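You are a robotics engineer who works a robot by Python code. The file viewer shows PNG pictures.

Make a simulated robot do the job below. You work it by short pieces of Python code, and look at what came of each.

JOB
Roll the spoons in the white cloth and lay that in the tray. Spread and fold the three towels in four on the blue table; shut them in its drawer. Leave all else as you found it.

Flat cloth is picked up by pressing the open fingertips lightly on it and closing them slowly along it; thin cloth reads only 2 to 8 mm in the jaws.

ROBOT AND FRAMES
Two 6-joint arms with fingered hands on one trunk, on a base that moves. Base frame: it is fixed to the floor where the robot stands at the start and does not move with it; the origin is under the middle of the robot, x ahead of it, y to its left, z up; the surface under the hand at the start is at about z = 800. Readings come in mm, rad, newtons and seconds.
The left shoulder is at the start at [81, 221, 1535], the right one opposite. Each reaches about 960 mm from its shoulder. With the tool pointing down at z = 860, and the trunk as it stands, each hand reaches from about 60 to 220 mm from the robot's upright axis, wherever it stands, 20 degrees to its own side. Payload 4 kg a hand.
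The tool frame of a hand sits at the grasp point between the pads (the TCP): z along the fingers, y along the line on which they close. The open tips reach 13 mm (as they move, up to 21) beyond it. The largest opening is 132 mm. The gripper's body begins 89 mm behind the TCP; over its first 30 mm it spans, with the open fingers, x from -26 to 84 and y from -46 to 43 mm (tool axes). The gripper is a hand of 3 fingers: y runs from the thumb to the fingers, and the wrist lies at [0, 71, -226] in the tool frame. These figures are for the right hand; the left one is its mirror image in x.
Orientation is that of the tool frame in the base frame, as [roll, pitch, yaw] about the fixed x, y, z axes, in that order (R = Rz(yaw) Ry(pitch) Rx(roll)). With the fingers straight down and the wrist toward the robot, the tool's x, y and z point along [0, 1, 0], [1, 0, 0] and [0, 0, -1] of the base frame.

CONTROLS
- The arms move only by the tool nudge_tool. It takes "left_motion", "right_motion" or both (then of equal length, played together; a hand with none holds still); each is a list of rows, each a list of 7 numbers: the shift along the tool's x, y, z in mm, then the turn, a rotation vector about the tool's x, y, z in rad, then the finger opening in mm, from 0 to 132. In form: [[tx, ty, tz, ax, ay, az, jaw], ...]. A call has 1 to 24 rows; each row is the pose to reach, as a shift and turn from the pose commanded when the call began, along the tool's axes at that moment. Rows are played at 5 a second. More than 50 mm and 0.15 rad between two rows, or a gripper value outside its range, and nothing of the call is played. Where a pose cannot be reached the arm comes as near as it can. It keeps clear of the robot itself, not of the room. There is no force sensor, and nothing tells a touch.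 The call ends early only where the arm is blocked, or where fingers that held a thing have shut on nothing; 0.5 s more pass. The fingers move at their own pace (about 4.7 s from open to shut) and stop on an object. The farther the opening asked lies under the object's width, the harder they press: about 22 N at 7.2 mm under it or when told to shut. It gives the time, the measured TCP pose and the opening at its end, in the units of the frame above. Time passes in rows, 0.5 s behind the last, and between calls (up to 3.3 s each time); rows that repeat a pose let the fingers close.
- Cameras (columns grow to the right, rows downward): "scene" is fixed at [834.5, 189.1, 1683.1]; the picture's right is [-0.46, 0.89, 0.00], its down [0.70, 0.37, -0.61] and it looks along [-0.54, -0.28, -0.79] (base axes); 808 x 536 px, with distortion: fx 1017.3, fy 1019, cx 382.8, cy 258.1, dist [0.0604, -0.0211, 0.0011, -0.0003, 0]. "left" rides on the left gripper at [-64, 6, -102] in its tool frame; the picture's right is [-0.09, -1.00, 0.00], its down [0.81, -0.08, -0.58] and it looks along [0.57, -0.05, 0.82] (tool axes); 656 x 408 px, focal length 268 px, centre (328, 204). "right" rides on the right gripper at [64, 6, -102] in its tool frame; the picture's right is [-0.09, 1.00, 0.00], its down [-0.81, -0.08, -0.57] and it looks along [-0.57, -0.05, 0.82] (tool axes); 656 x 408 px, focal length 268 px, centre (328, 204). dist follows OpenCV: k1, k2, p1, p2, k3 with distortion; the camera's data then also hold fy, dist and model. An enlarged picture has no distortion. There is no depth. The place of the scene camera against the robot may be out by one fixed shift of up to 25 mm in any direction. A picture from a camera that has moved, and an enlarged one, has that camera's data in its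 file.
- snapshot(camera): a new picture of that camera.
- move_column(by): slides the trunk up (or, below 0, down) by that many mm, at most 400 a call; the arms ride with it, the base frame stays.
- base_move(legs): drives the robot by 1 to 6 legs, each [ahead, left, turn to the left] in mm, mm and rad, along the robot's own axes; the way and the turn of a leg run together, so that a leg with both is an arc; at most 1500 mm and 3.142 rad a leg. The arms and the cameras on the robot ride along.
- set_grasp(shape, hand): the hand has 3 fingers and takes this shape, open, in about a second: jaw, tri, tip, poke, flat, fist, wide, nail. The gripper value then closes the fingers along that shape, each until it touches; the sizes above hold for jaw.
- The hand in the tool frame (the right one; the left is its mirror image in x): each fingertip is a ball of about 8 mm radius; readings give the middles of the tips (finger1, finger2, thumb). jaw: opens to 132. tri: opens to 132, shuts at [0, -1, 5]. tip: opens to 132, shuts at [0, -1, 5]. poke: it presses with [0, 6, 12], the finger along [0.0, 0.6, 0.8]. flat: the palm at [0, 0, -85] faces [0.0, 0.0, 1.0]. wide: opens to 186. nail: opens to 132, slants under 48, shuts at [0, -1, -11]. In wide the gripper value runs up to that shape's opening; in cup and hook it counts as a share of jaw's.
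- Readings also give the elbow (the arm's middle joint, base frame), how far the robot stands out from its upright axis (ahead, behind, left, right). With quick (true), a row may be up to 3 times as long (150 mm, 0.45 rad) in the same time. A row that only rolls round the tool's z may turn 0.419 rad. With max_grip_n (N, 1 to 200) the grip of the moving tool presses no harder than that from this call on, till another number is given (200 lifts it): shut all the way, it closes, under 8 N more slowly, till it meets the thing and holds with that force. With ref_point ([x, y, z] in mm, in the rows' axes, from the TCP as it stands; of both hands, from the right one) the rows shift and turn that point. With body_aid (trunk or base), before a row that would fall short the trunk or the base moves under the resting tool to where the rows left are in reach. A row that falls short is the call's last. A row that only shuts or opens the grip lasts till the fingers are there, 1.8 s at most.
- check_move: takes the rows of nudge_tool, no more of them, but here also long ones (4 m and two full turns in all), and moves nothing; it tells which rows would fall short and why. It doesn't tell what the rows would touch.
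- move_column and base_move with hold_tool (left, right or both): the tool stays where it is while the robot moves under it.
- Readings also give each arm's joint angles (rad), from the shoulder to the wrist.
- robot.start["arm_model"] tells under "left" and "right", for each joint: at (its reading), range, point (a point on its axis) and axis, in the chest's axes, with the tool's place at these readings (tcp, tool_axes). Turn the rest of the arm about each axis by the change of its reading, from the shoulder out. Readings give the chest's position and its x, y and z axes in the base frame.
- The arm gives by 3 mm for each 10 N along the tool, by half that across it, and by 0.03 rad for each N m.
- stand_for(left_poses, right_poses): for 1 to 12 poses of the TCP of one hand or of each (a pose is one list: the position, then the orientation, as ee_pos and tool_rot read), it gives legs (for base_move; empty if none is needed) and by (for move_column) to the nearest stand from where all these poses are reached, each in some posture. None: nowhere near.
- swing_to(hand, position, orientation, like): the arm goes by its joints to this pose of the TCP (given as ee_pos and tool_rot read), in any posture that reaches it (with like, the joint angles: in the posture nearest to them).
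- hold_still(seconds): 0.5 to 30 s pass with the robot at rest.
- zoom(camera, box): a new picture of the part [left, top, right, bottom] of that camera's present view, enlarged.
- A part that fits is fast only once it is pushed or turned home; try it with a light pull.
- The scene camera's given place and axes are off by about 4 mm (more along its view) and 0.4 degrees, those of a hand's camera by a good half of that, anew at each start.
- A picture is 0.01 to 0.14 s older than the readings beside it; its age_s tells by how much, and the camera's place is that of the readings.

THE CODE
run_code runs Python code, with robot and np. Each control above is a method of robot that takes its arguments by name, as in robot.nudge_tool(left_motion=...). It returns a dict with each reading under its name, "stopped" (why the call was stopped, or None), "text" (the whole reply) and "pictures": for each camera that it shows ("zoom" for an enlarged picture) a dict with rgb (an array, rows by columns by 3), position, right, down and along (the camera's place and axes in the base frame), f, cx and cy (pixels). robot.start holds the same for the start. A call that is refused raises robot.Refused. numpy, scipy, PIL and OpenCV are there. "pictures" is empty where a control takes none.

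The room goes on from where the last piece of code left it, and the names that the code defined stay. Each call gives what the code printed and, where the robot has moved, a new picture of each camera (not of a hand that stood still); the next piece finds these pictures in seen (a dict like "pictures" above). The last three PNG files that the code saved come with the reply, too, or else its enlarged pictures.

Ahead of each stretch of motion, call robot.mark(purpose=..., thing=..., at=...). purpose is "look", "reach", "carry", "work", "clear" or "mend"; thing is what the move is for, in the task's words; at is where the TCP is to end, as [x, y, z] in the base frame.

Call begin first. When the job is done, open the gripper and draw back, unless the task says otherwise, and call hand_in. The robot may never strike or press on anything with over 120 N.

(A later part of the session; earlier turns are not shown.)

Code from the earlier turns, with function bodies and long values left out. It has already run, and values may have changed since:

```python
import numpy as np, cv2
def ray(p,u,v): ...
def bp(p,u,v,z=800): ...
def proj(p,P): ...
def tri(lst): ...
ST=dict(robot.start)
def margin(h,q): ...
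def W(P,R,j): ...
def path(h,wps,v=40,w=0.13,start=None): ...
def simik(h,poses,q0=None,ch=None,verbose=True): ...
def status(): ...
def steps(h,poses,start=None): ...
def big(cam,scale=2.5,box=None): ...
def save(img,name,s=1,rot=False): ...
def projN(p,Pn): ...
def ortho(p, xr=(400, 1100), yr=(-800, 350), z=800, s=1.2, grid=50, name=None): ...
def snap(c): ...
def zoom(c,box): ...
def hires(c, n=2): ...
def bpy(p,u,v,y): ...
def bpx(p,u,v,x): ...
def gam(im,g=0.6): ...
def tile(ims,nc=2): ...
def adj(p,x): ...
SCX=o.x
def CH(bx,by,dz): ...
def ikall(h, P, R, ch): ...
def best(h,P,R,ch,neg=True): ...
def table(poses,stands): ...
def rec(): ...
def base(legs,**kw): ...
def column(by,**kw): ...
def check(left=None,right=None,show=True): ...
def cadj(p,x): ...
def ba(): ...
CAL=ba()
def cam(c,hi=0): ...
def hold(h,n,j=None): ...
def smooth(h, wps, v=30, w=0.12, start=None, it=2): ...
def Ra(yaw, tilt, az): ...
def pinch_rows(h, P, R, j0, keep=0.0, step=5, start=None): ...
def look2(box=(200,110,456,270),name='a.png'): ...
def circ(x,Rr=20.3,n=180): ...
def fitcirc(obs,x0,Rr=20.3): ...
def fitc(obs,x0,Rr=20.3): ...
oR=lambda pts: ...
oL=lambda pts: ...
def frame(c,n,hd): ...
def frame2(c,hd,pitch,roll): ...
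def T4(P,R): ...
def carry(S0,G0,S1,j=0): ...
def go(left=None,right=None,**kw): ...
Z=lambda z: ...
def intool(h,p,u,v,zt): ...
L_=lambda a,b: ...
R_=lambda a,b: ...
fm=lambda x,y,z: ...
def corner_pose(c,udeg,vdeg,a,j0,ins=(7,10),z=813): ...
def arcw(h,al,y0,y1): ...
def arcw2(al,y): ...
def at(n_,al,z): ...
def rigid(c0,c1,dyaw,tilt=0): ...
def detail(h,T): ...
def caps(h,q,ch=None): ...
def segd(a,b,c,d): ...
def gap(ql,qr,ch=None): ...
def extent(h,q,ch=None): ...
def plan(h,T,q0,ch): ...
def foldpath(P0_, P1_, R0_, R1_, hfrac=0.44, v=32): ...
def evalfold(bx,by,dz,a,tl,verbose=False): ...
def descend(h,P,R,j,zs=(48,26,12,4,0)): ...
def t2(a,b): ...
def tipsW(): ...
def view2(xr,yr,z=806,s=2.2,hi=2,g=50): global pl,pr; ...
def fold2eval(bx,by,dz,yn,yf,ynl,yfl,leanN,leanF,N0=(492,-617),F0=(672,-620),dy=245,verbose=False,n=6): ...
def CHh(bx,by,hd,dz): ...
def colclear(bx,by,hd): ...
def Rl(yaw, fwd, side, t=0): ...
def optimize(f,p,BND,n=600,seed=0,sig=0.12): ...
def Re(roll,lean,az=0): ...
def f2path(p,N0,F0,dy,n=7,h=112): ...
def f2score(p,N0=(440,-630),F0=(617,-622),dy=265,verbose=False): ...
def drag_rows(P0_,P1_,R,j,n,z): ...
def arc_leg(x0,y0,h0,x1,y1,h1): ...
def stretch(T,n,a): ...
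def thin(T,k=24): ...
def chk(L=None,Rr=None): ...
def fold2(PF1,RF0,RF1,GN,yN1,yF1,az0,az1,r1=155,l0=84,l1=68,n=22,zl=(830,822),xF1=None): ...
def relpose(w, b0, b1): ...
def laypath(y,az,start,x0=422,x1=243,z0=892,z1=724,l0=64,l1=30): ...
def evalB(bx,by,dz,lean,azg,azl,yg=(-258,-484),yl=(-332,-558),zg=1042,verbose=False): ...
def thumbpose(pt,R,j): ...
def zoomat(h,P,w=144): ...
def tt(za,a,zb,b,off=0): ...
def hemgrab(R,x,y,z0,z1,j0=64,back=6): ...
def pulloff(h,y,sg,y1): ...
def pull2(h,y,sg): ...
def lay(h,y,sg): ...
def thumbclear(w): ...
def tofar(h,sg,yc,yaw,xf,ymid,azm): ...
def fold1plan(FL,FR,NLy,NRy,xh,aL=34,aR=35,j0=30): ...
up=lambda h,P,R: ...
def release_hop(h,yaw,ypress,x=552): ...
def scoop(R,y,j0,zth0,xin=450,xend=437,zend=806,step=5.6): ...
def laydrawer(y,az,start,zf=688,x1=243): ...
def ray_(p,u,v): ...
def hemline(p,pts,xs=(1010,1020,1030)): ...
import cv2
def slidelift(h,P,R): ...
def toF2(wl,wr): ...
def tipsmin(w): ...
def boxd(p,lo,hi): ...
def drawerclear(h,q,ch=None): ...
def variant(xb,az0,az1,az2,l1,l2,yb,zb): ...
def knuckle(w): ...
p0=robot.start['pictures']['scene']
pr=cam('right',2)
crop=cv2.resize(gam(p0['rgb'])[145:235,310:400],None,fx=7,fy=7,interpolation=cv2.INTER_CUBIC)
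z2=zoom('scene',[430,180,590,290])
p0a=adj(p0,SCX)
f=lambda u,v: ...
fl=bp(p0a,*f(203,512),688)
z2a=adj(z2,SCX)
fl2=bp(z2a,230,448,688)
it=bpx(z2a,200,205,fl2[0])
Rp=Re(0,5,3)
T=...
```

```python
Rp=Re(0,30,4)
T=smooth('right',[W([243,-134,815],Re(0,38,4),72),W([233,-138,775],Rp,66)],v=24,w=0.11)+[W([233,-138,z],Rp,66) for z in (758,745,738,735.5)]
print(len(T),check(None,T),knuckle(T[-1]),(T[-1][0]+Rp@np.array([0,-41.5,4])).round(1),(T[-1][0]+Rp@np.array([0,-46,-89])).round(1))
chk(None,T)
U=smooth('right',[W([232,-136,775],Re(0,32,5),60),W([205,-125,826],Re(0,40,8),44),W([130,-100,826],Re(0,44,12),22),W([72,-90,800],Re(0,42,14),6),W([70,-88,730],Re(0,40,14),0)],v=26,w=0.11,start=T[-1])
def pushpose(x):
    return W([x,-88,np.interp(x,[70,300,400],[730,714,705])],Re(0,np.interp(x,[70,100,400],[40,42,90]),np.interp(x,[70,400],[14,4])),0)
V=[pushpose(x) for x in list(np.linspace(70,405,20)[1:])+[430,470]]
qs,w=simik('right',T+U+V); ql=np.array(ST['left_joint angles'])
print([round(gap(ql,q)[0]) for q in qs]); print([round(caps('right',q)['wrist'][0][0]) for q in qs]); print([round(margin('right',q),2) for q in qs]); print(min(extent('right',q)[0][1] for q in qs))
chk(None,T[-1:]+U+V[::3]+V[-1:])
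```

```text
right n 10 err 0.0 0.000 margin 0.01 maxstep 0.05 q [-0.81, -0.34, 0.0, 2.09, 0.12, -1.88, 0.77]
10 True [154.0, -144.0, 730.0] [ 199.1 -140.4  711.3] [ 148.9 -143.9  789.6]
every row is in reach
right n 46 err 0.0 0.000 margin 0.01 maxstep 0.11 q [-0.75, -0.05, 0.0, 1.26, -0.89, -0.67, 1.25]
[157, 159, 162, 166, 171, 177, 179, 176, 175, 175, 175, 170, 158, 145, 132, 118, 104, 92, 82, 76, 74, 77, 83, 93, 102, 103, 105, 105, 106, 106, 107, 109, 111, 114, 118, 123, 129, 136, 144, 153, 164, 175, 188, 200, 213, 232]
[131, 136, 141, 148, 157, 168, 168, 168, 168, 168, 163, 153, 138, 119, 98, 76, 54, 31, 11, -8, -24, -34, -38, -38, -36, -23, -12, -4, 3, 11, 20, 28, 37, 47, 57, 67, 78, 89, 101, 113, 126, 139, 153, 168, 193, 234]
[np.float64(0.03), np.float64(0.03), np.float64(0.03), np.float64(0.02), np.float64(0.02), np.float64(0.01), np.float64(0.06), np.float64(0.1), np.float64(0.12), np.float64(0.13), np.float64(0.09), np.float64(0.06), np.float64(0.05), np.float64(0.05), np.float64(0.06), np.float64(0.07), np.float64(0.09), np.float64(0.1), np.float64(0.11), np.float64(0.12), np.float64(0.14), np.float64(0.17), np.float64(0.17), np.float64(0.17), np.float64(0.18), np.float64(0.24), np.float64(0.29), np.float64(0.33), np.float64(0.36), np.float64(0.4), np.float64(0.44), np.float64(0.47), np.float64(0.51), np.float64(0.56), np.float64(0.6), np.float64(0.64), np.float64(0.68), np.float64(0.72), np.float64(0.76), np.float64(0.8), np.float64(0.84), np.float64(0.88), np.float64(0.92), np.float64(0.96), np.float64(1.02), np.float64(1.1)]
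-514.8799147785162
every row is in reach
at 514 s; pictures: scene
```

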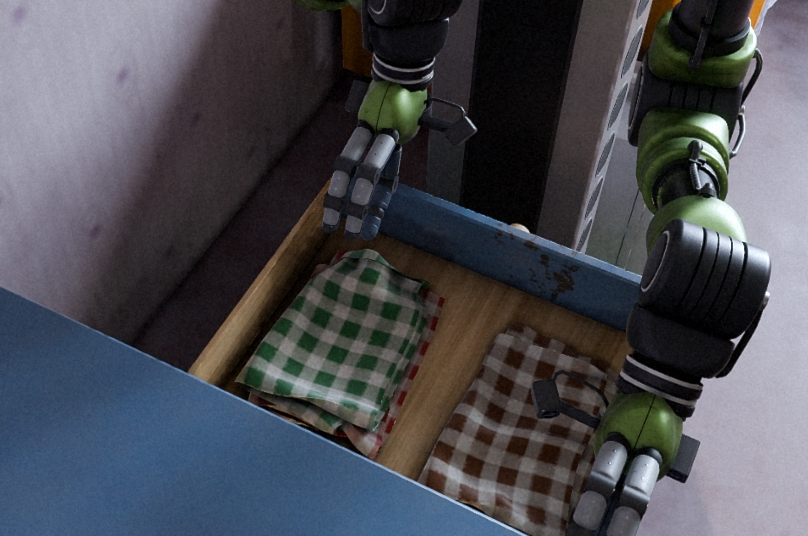

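```python
robot.mark(purpose='work',thing='green towel',at=T[-1][0].tolist())
up=[W([233,-138,735],Rp,66),W([233,-137.5,752],Rp,64),W([231,-136,776],Re(0,32,5),60),W([222,-132,800],Re(0,35,6),55)]
r=go(None,T+up)
zs=zoom('scene',[220,200,480,460]); save(gam(zs['rgb']),'a.png')
```

```text
right n 14 err 0.0 0.000 margin 0.01 maxstep 0.08 q [-0.91, -0.37, 0.0, 2.29, 0.07, -1.98, 0.83]
left [543.5 197.  974.9] cmd [543.9 196.8 974.6] dang 0.001 open 42.9 q [0.253, -0.105, 0.0, 2.15, 0.197, -1.229, -0.234]
right [ 221.8 -132.7  799.6] cmd [ 222. -132.  800.] dang 0.003 open 55.5 q [-0.922, -0.375, 0.0, 2.29, 0.068, -1.974, 0.845]
t 518.1 base [-71.3, -100.8, -0.0] chest [-69.3, -104.3, 1308.3]
at 518 s; pictures: scene, right, a.png
```

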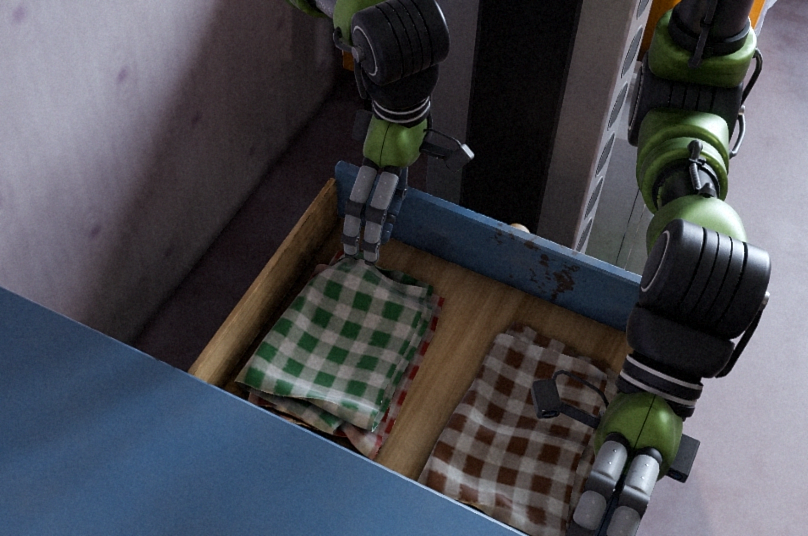

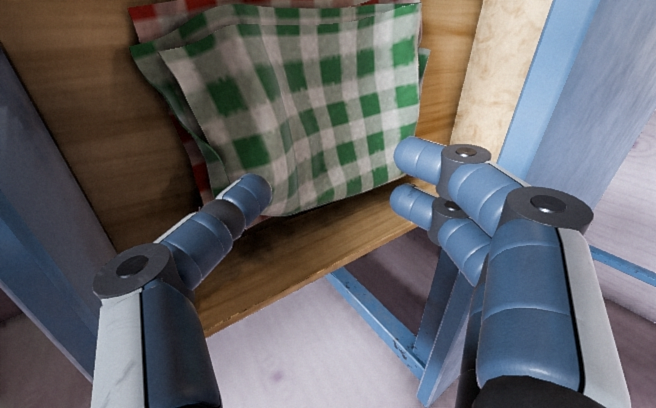

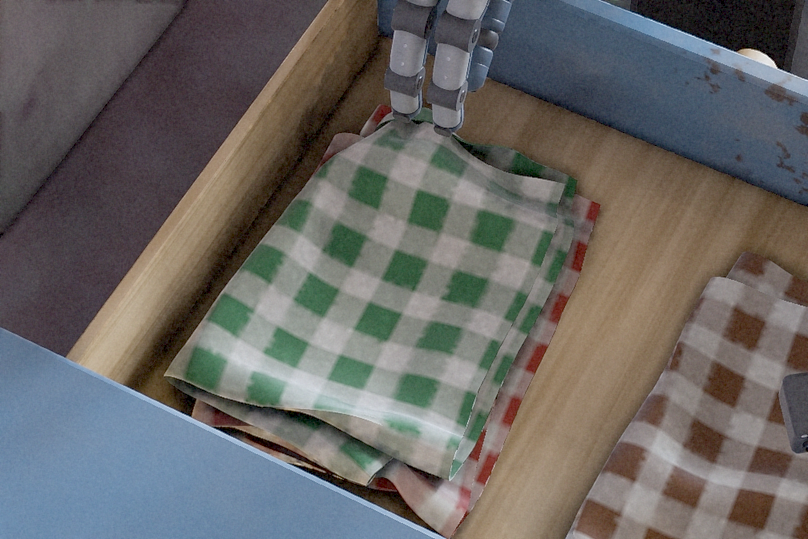

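```python
zs=zoom('scene',[300,230,450,330]); zr=zoom('right',[120,20,400,230])
save(gam(zs['rgb']),'a.png'); save(gam(zr['rgb']),'b.png')
```

```text
at 518 s; pictures: a.png, b.png
```

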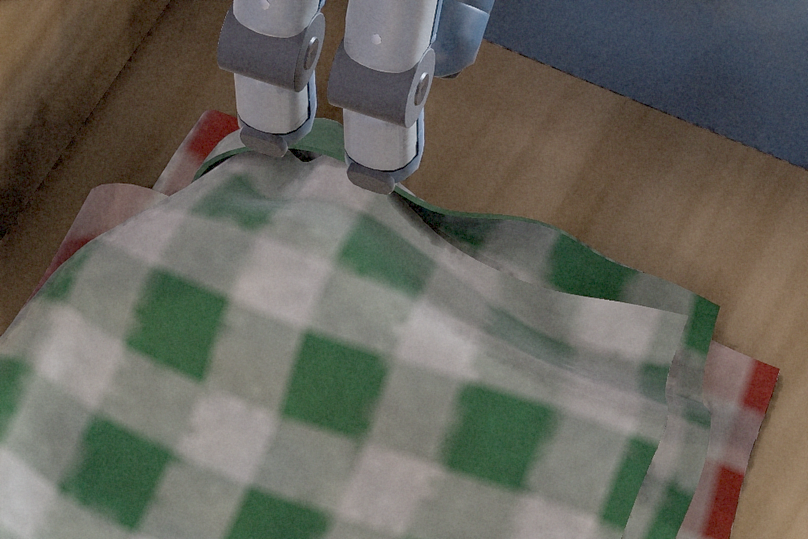

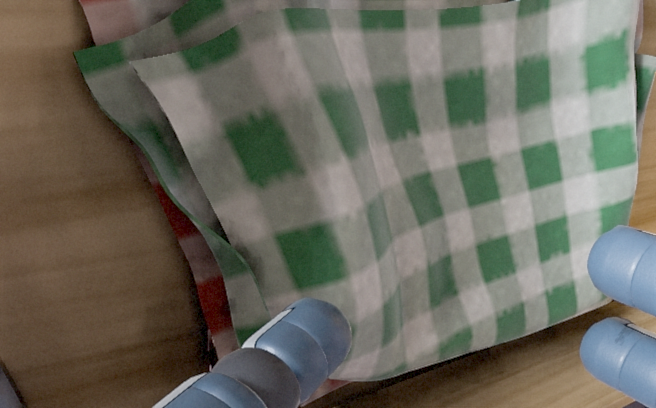

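```python
zsa=adj(zs,SCX); zra=cadj(zr,CAL['right'])
for a_,b_ in [((387,255),(312,255)),((530,335),(262,147)),((335,385),(380,225)),((500,435),(342,120)),((178,322),(390,322)),((686,315),(130,62)),((718,304),(75,53)),((115,470),(442,280))]:
    X,res=tri([(zsa,*a_),(zra,*b_)]); print(a_,b_,X.round(0),np.round(res,1))
```

```text
(387, 255) (312, 255) [ 216. -139.  720.] [0.5 0.5]
(530, 335) (262, 147) [ 210. -107.  705.] [0.7 0.7]
(335, 385) (380, 225) [ 246. -136.  712.] [0.1 0.1]
(500, 435) (342, 120) [ 238. -100.  707.] [0.3 0.3]
(178, 322) (390, 322) [ 246. -175.  712.] [1.3 1.3]
(686, 315) (130, 62) [182. -83. 693.] [0.7 0.7]
(718, 304) (75, 53) [170. -80. 684.] [0.6 0.6]
(115, 470) (442, 280) [ 280. -171.  700.] [0.3 0.3]
at 518 s; pictures: none, as the robot has not moved
```

```python
U=smooth('right',[W([198,-123,826],Re(0,40,8),42),W([130,-100,828],Re(0,44,12),22),W([72,-90,802],Re(0,42,14),6),W([70,-88,730],Re(0,40,14),0)],v=24,w=0.11)
def panelclear(w,x0=112):
    P,R,j=w; pts=[(P+R@np.array(v),r_) for v,r_ in [((0,-(j/2+8.5),4),8.5),((0,-(j*0.25+55),-35),13),((12,j/2+8.5,5),8.5),((-12,j/2+8.5,5),8.5),((12,48+j*0.25,-30),13),((-12,48+j*0.25,-30),13),((64,6,-104),22)]]
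    return round(min(boxd(p,[x0,-244,670],[x0+18,222,777])-r_ for p,r_ in pts))
print([panelclear(w) for w in U],check(None,U))
robot.mark(purpose='reach',thing='drawer',at=U[-1][0].tolist())
r=go(None,U)
```

```text
right n 12 err 0.0 0.000 margin 0.04 maxstep 0.13 q [-1.69, -0.45, 0.0, 2.11, 0.0, -1.66, 1.45]
[10, 17, 21, 24, 23, 21, 25, 23, 19, 19, 20, 10] True
right n 12 err 0.0 0.000 margin 0.04 maxstep 0.13 q [-1.69, -0.45, 0.0, 2.11, 0.0, -1.66, 1.45]
left [543.4 196.9 975. ] cmd [543.9 196.8 974.6] dang 0.000 open 42.9 q [0.251, -0.105, 0.0, 2.15, 0.197, -1.229, -0.234]
right [ 70.3 -88.8 729. ] cmd [ 70. -88. 730.] dang 0.008 open 0.0 q [-1.707, -0.443, 0.0, 2.105, -0.007, -1.665, 1.468]
t 521.0 base [-71.3, -100.8, -0.0] chest [-69.5, -104.4, 1308.3]
at 521 s; pictures: scene, right
```

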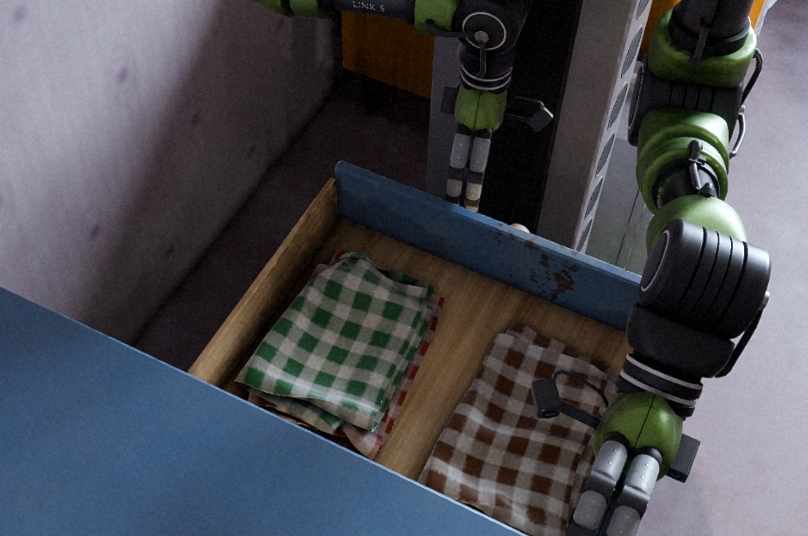

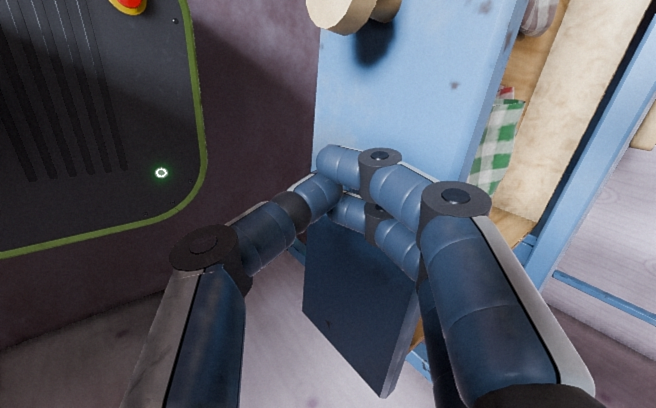

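```python
pr=cam('right'); 
for nm,uv in [('bottom',(317,80)),('bottom corner',(303,311)),('top corner',(381,396)),('top',(480,120)),('knob',(335,20))]:
    print(nm,[bpx(pr,*uv,x).round(0).tolist() for x in (108,112,116)])
print(tri([(pr,381,396),(p0a,*f(215,108))]))
V=[pushpose(x) for x in [78,86,96]+list(np.linspace(110,400,17))]
print(len(V),check(None,V))
# the wrist camera and hand against the knob
print([ (w[0]+w[1]@np.array([64,6,-104])-[w[0][0],0,0]).round(0).tolist() for w in V[::4]+V[-1:]])
```

```text
bottom [[108.0, -48.0, 667.0], [112.0, -48.0, 662.0], [116.0, -49.0, 657.0]]
bottom corner [[108.0, -244.0, 670.0], [112.0, -251.0, 665.0], [116.0, -258.0, 660.0]]
top corner [[108.0, -241.0, 763.0], [112.0, -249.0, 761.0], [116.0, -256.0, 759.0]]
top [[108.0, -54.0, 767.0], [112.0, -54.0, 766.0], [116.0, -55.0, 764.0]]
knob [[108.0, -18.0, 679.0], [112.0, -17.0, 674.0], [116.0, -16.0, 669.0]]
(array([ 106.62, -240.01,  763.51]), [np.float64(0.6500587181586142), np.float64(0.6500587181584682)])
right n 20 err 0.0 0.000 margin 0.21 maxstep 0.09 q [-0.92, -0.18, 0.0, 1.38, -0.94, -0.8, 1.4]
20 True
[[-76.0, -41.0, 812.0], [-83.0, -41.0, 802.0], [-95.0, -40.0, 781.0], [-103.0, -38.0, 758.0], [-108.0, -34.0, 732.0], [-108.0, -31.0, 711.0]]
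at 521 s; pictures: none, as the robot has not moved
```

```python
robot.mark(purpose='work',thing='drawer',at=[465,-88,705])
r=go(None,V); tipsW()
```

```text
right n 20 err 0.0 0.000 margin 0.21 maxstep 0.09 q [-0.92, -0.18, 0.0, 1.38, -0.94, -0.8, 1.4]
left [543.  197.1 975.2] cmd [543.9 196.8 974.6] dang 0.000 open 42.9 q [0.251, -0.105, 0.0, 2.15, 0.197, -1.229, -0.234]
right [397.6 -88.7 704.6] cmd [400. -88. 705.] dang 0.006 open 0.0 q [-0.939, -0.183, 0.0, 1.388, -0.951, -0.81, 1.417]
t 525.7 base [-71.3, -100.8, -0.0] chest [-70.0, -104.1, 1308.3]
left 42.9 [[-13.0, 30.0, 4.5], [11.5, 30.2, 5.5], [-0.6, -31.3, 3.8]] [[548.6, 184.2, 1005.0], [549.5, 208.7, 1005.2], [545.7, 196.4, 943.8]]
right 0.0 [[12.3, 1.1, 4.0], [-11.5, 1.6, 1.8], [-0.4, -1.8, 1.4]] [[400.7, -76.2, 705.7], [400.2, -100.0, 706.3], [399.0, -89.0, 702.8]]
at 526 s; pictures: scene, right
```

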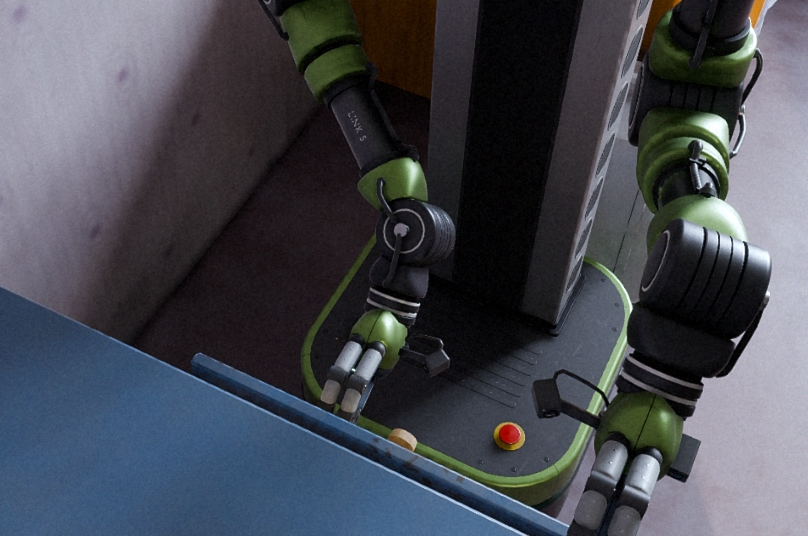

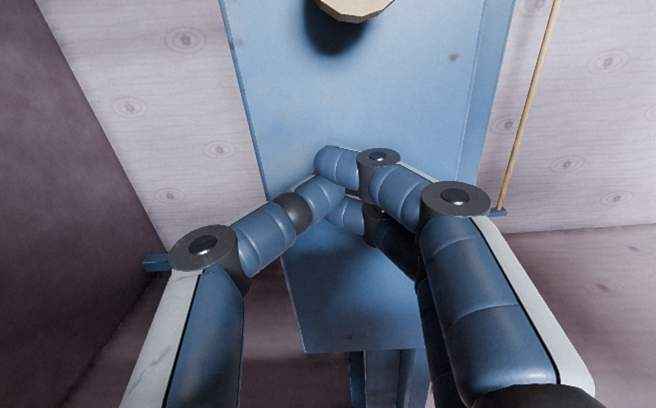

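```python
pr_old=pr
za=cadj(zoom('right',[270,290,460,408]),CAL['right']); save(gam(za['rgb']),'a.png')
save(cv2.resize(gam(pr_old['rgb'])[180:408,380:620],None,fx=3,fy=3,interpolation=cv2.INTER_CUBIC),'b.png')
pr2=cam('right',2); save(gam(pr2['rgb']),'c.png')
```

```text
at 526 s; pictures: a.png, b.png, c.png
```

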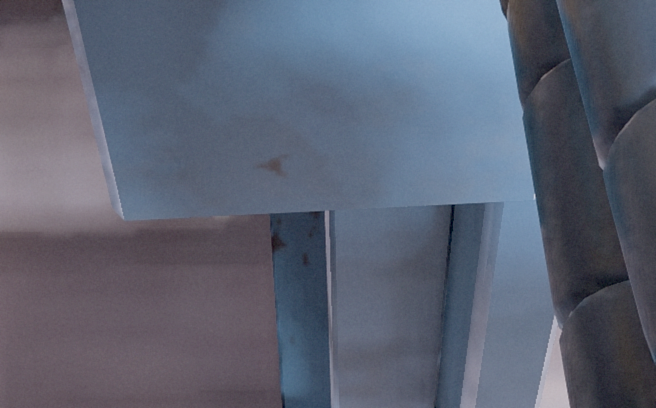

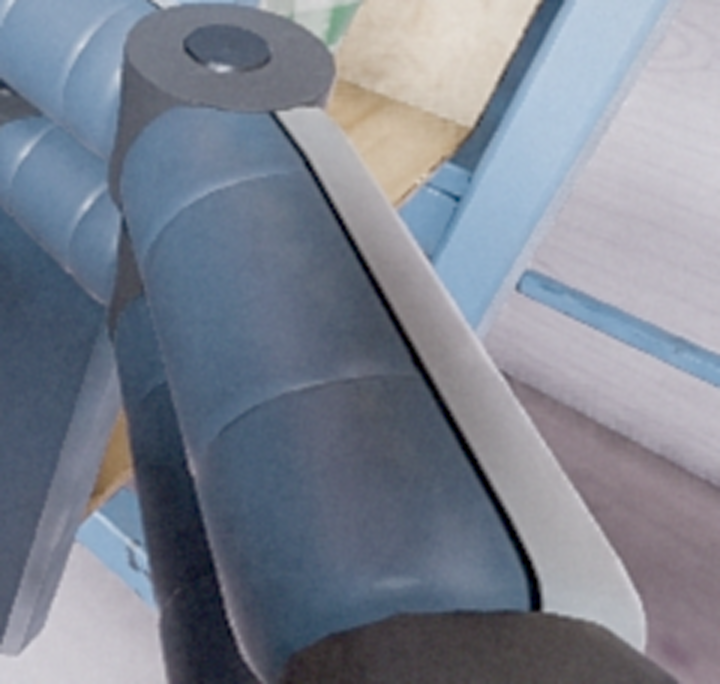

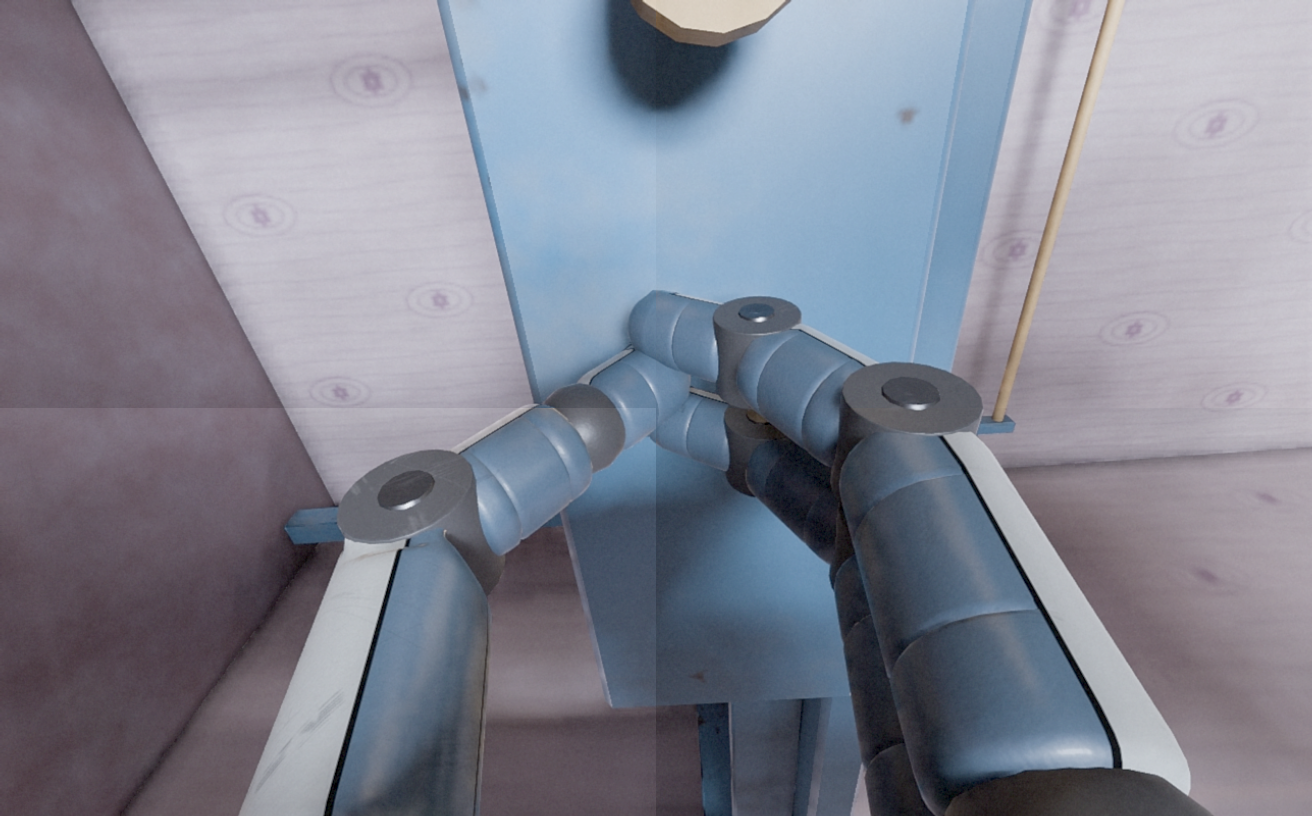

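```python
e=bpx(za,487,215,452); e2=bpx(za,498,215,452); print('underside edge',e,e2)
for z in (e[2],772,773.5): print('apron top',bp(za,451,215,z),bp(za,438,380,z))
print('panel corner',bp(za,123,218,670), bpx(za,123,218,409))
```

```text
underside edge [ 452.   -317.91  770.4 ] [ 452.   -318.19  773.71]
apron top [ 486.52 -378.04  770.4 ] [ 484.47 -500.67  770.4 ]
apron top [ 491.62 -387.05  772.  ] [ 489.51 -512.89  772.  ]
apron top [ 496.39 -395.48  773.5 ] [ 494.23 -524.33  773.5 ]
panel corner [ 420.01 -254.95  670.  ] [ 409.   -235.96  673.36]
at 526 s; pictures: none, as the robot has not moved
```

```python
Rq=Re(0,90,4)
V=[W([x,-88,z],Rq,0) for x,z in [(412,704),(426,702),(438,701),(448,700),(455,700),(460,700),(463,700)]]
r=go(None,V); tipsW()
za=cadj(zoom('right',[270,230,460,348]),CAL['right']); save(gam(za['rgb']),'a.png')
```

```text
right n 7 err 0.0 0.000 margin 0.98 maxstep 0.05 q [-0.76, -0.06, 0.0, 1.25, -0.91, -0.67, 1.28]
left [540.1 197.3 976.8] cmd [543.9 196.8 974.6] dang 0.004 open 42.9 q [0.251, -0.105, 0.0, 2.149, 0.197, -1.227, -0.234]
right [451.9 -88.8 701.4] cmd [463. -88. 700.] dang 0.008 open 0.0 q [-0.791, -0.082, 0.0, 1.274, -0.929, -0.693, 1.311]
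t 527.4 base [-71.7, -100.8, -0.0] chest [-73.7, -103.8, 1308.5]
left 42.9 [[-13.0, 30.0, 4.5], [11.5, 30.2, 5.5], [-0.6, -31.3, 3.8]] [[545.6, 184.4, 1006.7], [546.5, 208.9, 1006.8], [542.9, 196.6, 945.4]]
right 0.0 [[12.0, 0.8, 2.5], [-12.0, 1.7, 0.8], [0.8, -1.2, -0.7]] [[453.6, -76.7, 702.1], [453.5, -100.7, 703.2], [451.2, -88.1, 700.2]]
at 527 s; pictures: scene, right, a.png
```

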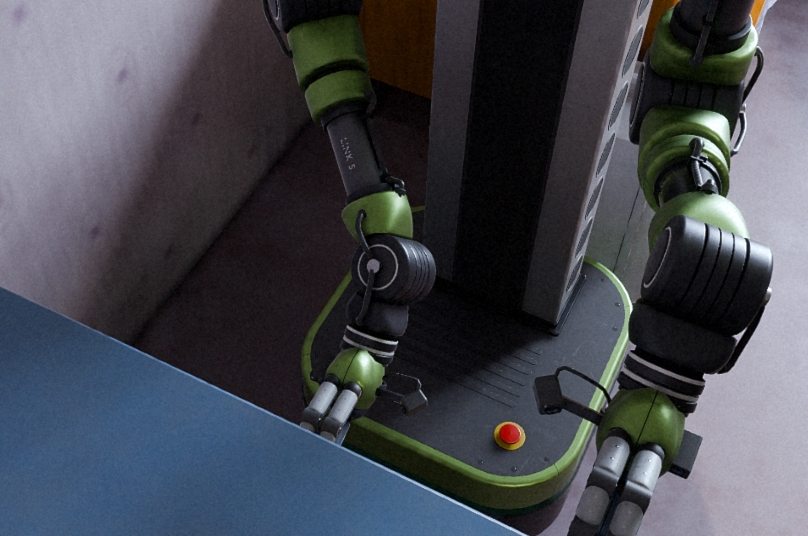

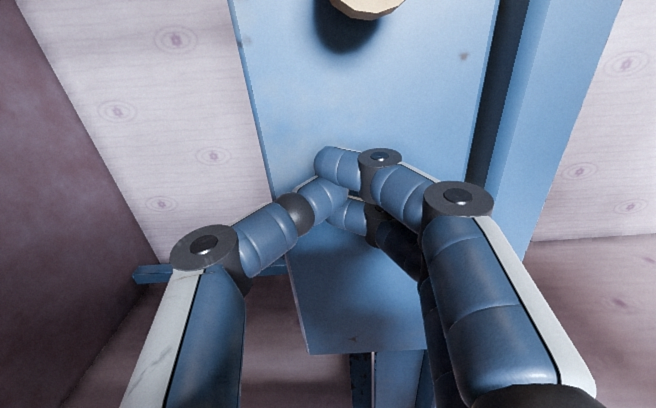

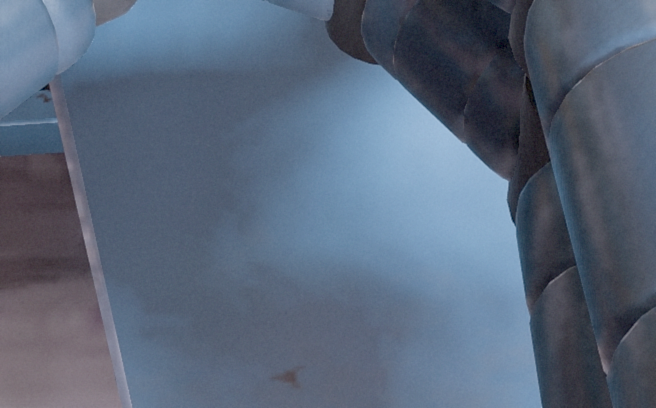

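```python
za_old=cadj(zoom('right',[330,330,450,408]),CAL['right']); save(gam(za_old['rgb']),'a.png')
zb_=cadj(zoom('right',[440,0,656,200]),CAL['right']); save(gam(zb_['rgb']),'b.png')
```

```text
at 527 s; pictures: a.png, b.png
```

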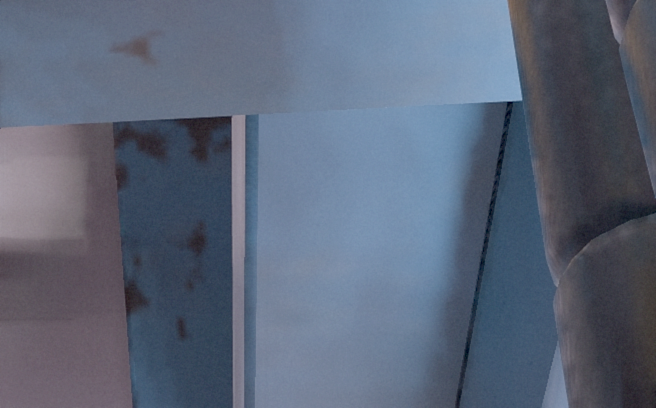

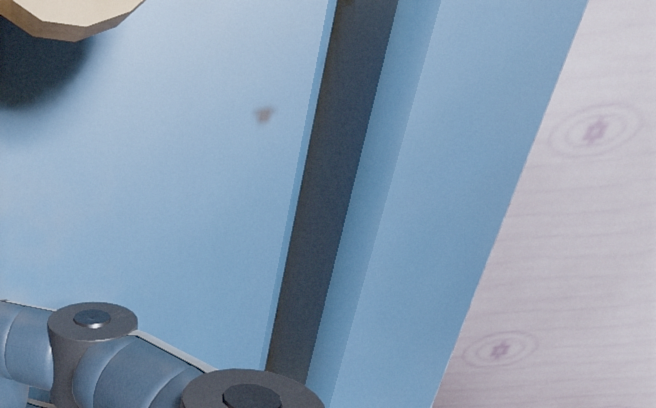

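```python
def line_xz(views):
    # a line along y: each view gives a ray in the x-z plane
    A=[];b=[]
    for p,u,v in views:
        o,d=ray(p,u,v); n=np.array([-d[2],d[0]]); n/=np.linalg.norm(n); A.append(n); b.append(n@o[[0,2]])
    return np.linalg.lstsq(np.array(A),np.array(b),rcond=None)[0].round(1)
print('apron top',line_xz([(pr2,802,712),(za_old,504,110)]),line_xz([(pr2,794,800),(za_old,459,390)]))
print('apron bottom',line_xz([(pr2,732,720),(za_old,258,130)]))
print('panel top',line_xz([(pr2,950,100),(zb_,318,90)]),'table top edge',line_xz([(pr2,1011,100),(zb_,552,100)]))
save(gam(pr2['rgb'])[660:816,660:900].repeat(3,0).repeat(3,1),'a.png')
```

```text
apron top [482.2 769.6] [478.4 768.3]
apron bottom [450.1 722.8]
panel top [ 920.5 1003. ] table top edge [451.7 799.6]
at 527 s; pictures: a.png
```

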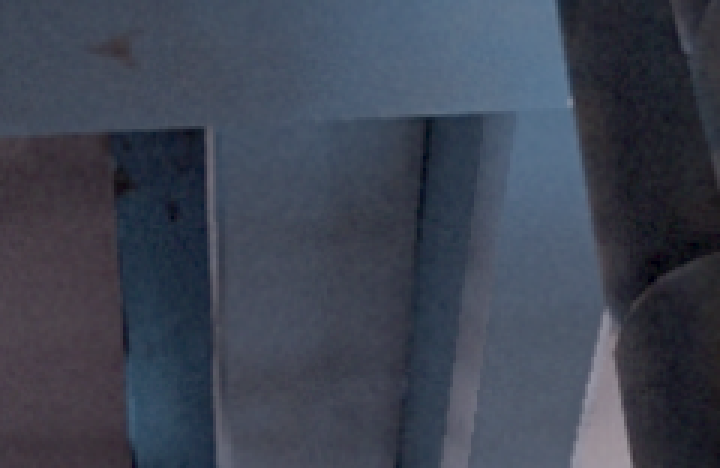

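```python
r=go(None,[W([466,-88,700],Rq,0),W([468.5,-88,700],Rq,0),W([470,-88,700],Rq,0)]); tipsW()
```

```text
right n 3 err 0.0 0.000 margin 1.11 maxstep 0.04 q [-0.74, -0.04, 0.0, 1.23, -0.9, -0.65, 1.27]
left [538.8 197.6 977.5] cmd [543.9 196.8 974.6] dang 0.006 open 42.9 q [0.253, -0.105, 0.0, 2.149, 0.197, -1.229, -0.234]
right [452.3 -88.9 701.3] cmd [470. -88. 700.] dang 0.011 open 0.0 q [-0.787, -0.079, 0.0, 1.271, -0.927, -0.691, 1.306]
t 528.2 base [-71.7, -100.8, -0.0] chest [-75.5, -103.6, 1308.4]
left 42.9 [[-13.0, 30.0, 4.5], [11.5, 30.2, 5.5], [-0.6, -31.3, 3.8]] [[544.2, 184.7, 1007.4], [545.1, 209.2, 1007.5], [541.7, 196.9, 946.1]]
right 0.0 [[11.8, 1.3, 1.9], [-12.0, 1.7, 0.8], [0.4, 0.2, -0.3]] [[453.4, -77.0, 702.5], [453.9, -100.8, 703.1], [452.0, -88.5, 701.5]]
at 528 s; pictures: scene, right
```

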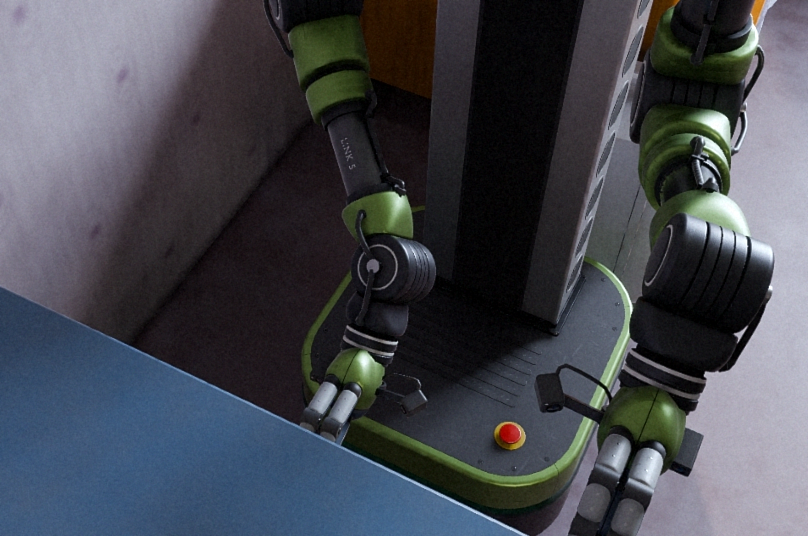

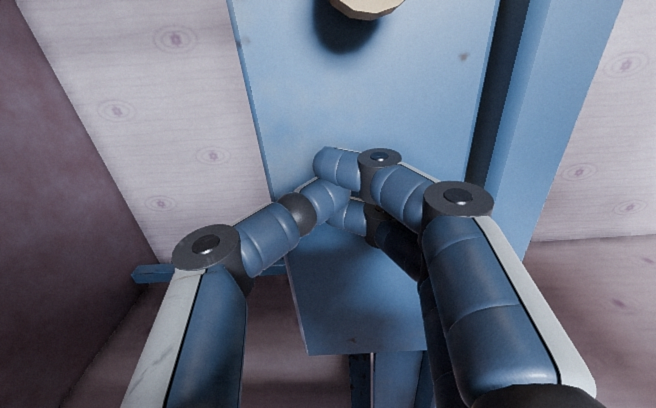

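```python
T=[W([455,-88,700],Rq,0),W([438,-88,700],Rq,0),W([415,-89,702],Rq,6)]+smooth('right',[W([360,-105,720],Re(0,88,6),36),W([305,-135,775],Re(0,80,10),72)],v=14,w=0.1,start=W([415,-89,702],Rq,6))
print(len(T),check(None,T))
robot.mark(purpose='clear',thing='drawer',at=T[-1][0].tolist())
r=go(None,T); tipsW()
pr3=cam('right',2); save(gam(pr3['rgb']),'a.png')
zt_=zoomat('left',[905,56,820],260); save(gam(zt_['rgb']),'b.png')
```

```text
right n 14 err 0.0 0.000 margin 0.60 maxstep 0.07 q [-1.02, -0.52, 0.0, 1.96, -0.59, -1.02, 1.05]
14 True
right n 14 err 0.0 0.000 margin 0.60 maxstep 0.07 q [-1.02, -0.52, 0.0, 1.96, -0.59, -1.02, 1.05]
left [543.2 196.6 975.1] cmd [543.9 196.8 974.6] dang 0.000 open 42.9 q [0.253, -0.105, 0.0, 2.15, 0.197, -1.229, -0.236]
right [ 304.4 -135.2  774.6] cmd [ 305. -135.  775.] dang 0.002 open 71.6 q [-1.052, -0.531, 0.0, 1.972, -0.611, -1.04, 1.086]
t 531.4 base [-71.3, -100.8, -0.0] chest [-69.6, -104.8, 1308.3]
left 42.9 [[-13.0, 30.0, 4.5], [11.5, 30.2, 5.5], [-0.6, -31.3, 3.8]] [[548.8, 183.7, 1004.9], [549.7, 208.2, 1005.1], [545.9, 195.9, 943.7]]
right 71.6 [[11.7, 43.9, 5.2], [-11.7, 43.9, 5.9], [-0.5, -44.6, 3.9]] [[315.0, -121.5, 816.9], [319.7, -144.4, 816.8], [300.6, -136.3, 730.0]]
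at 531 s; pictures: scene, right, left, a.png, b.png
```

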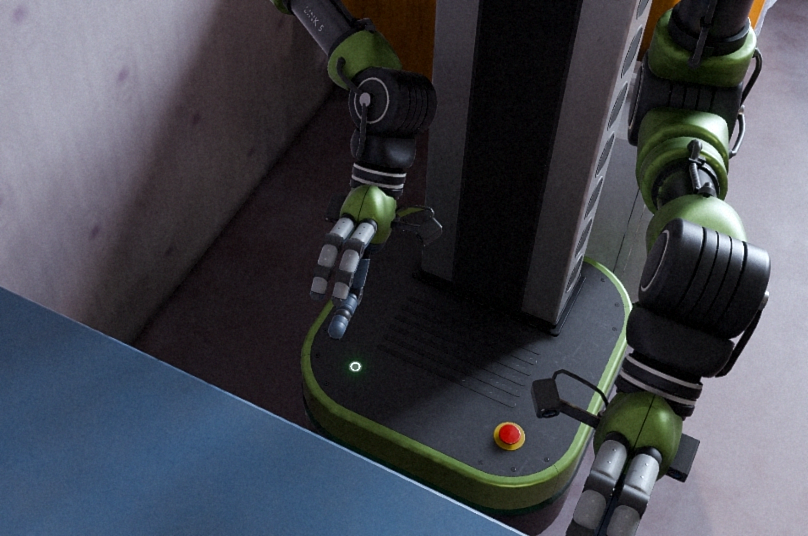

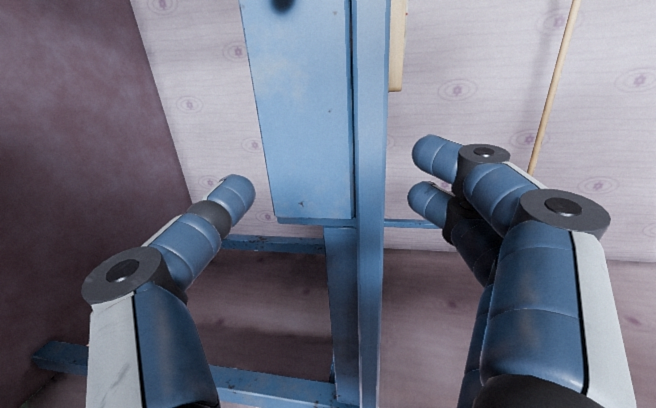

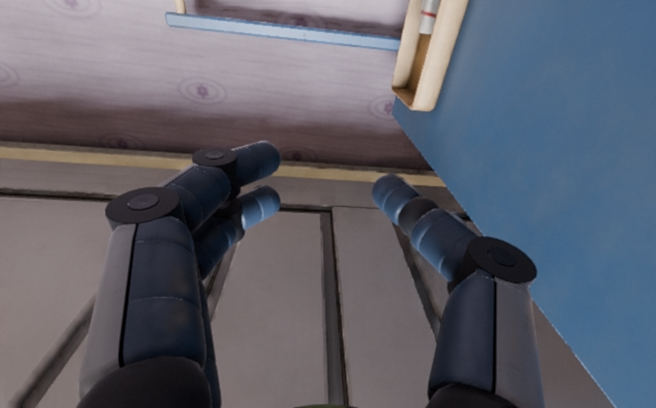

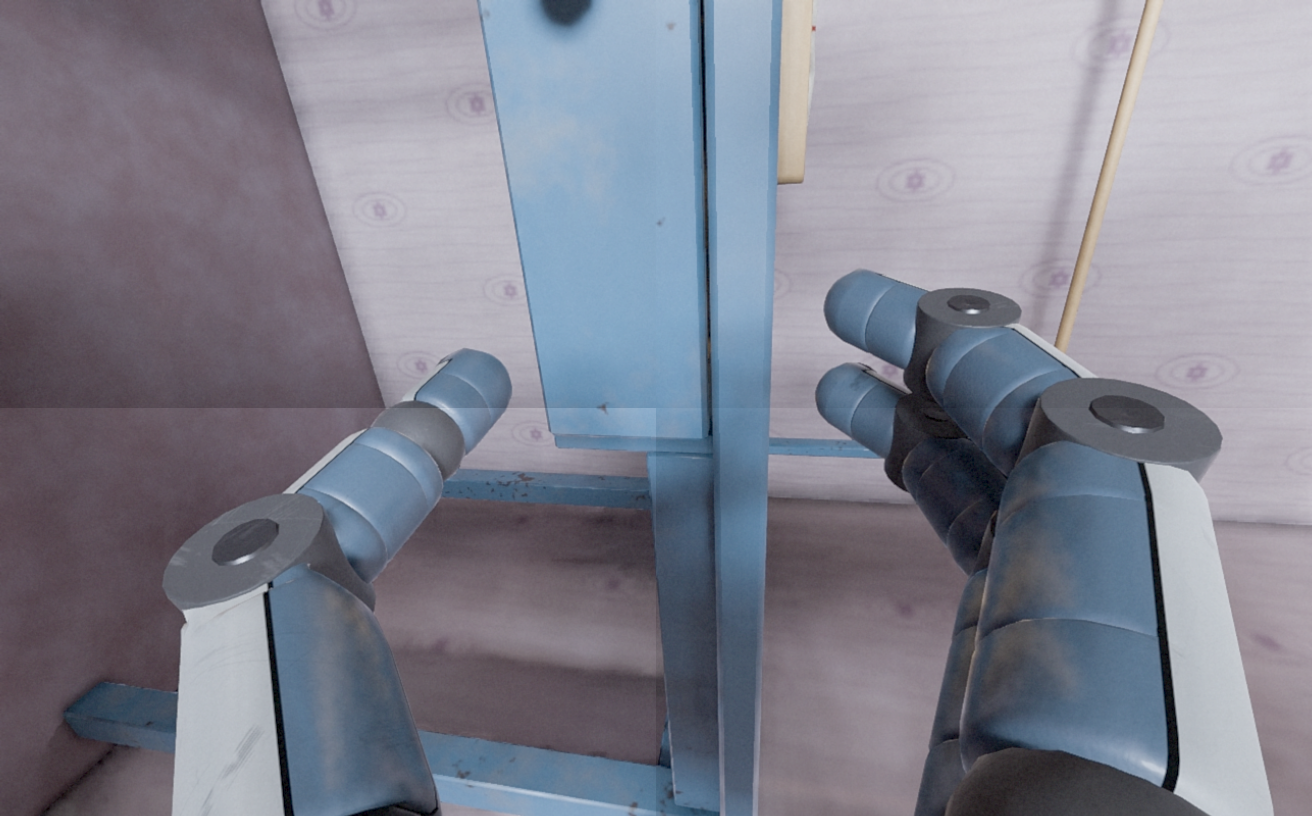

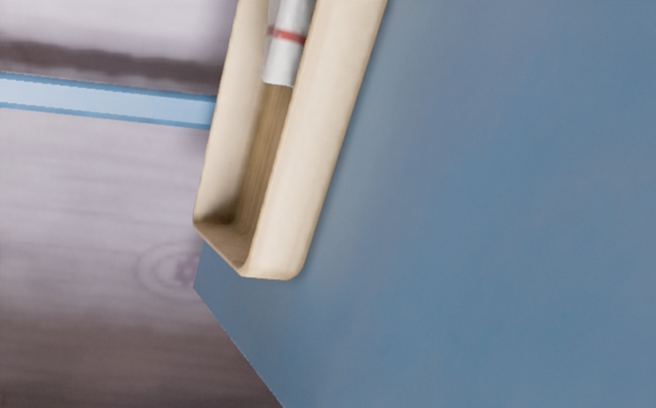

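```python
print(tri([(pr3,603,407),(za_old,135,47)]))
m=bpx(za_old,135,47,462); print(m,proj(pr3,m),proj(pr3,m-[5,0,0]))
zz=zoom('right',[240,170,400,270]); save(gam(zz['rgb']),'a.png')
```

```text
(array([ 461.42, -218.29,  707.43]), [np.float64(0.2662546749158538), np.float64(0.2662546749157472)])
[ 462.   -218.96  707.67] [604.17 407.44] [601.74 411.21]
at 531 s; pictures: a.png
```

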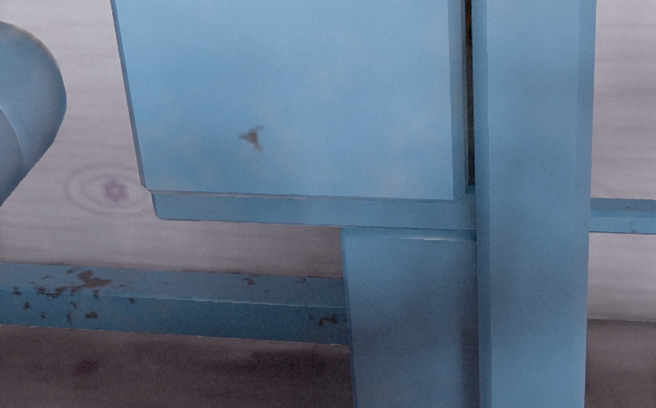

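Request:
hand_in()

```text
Handed in.
```

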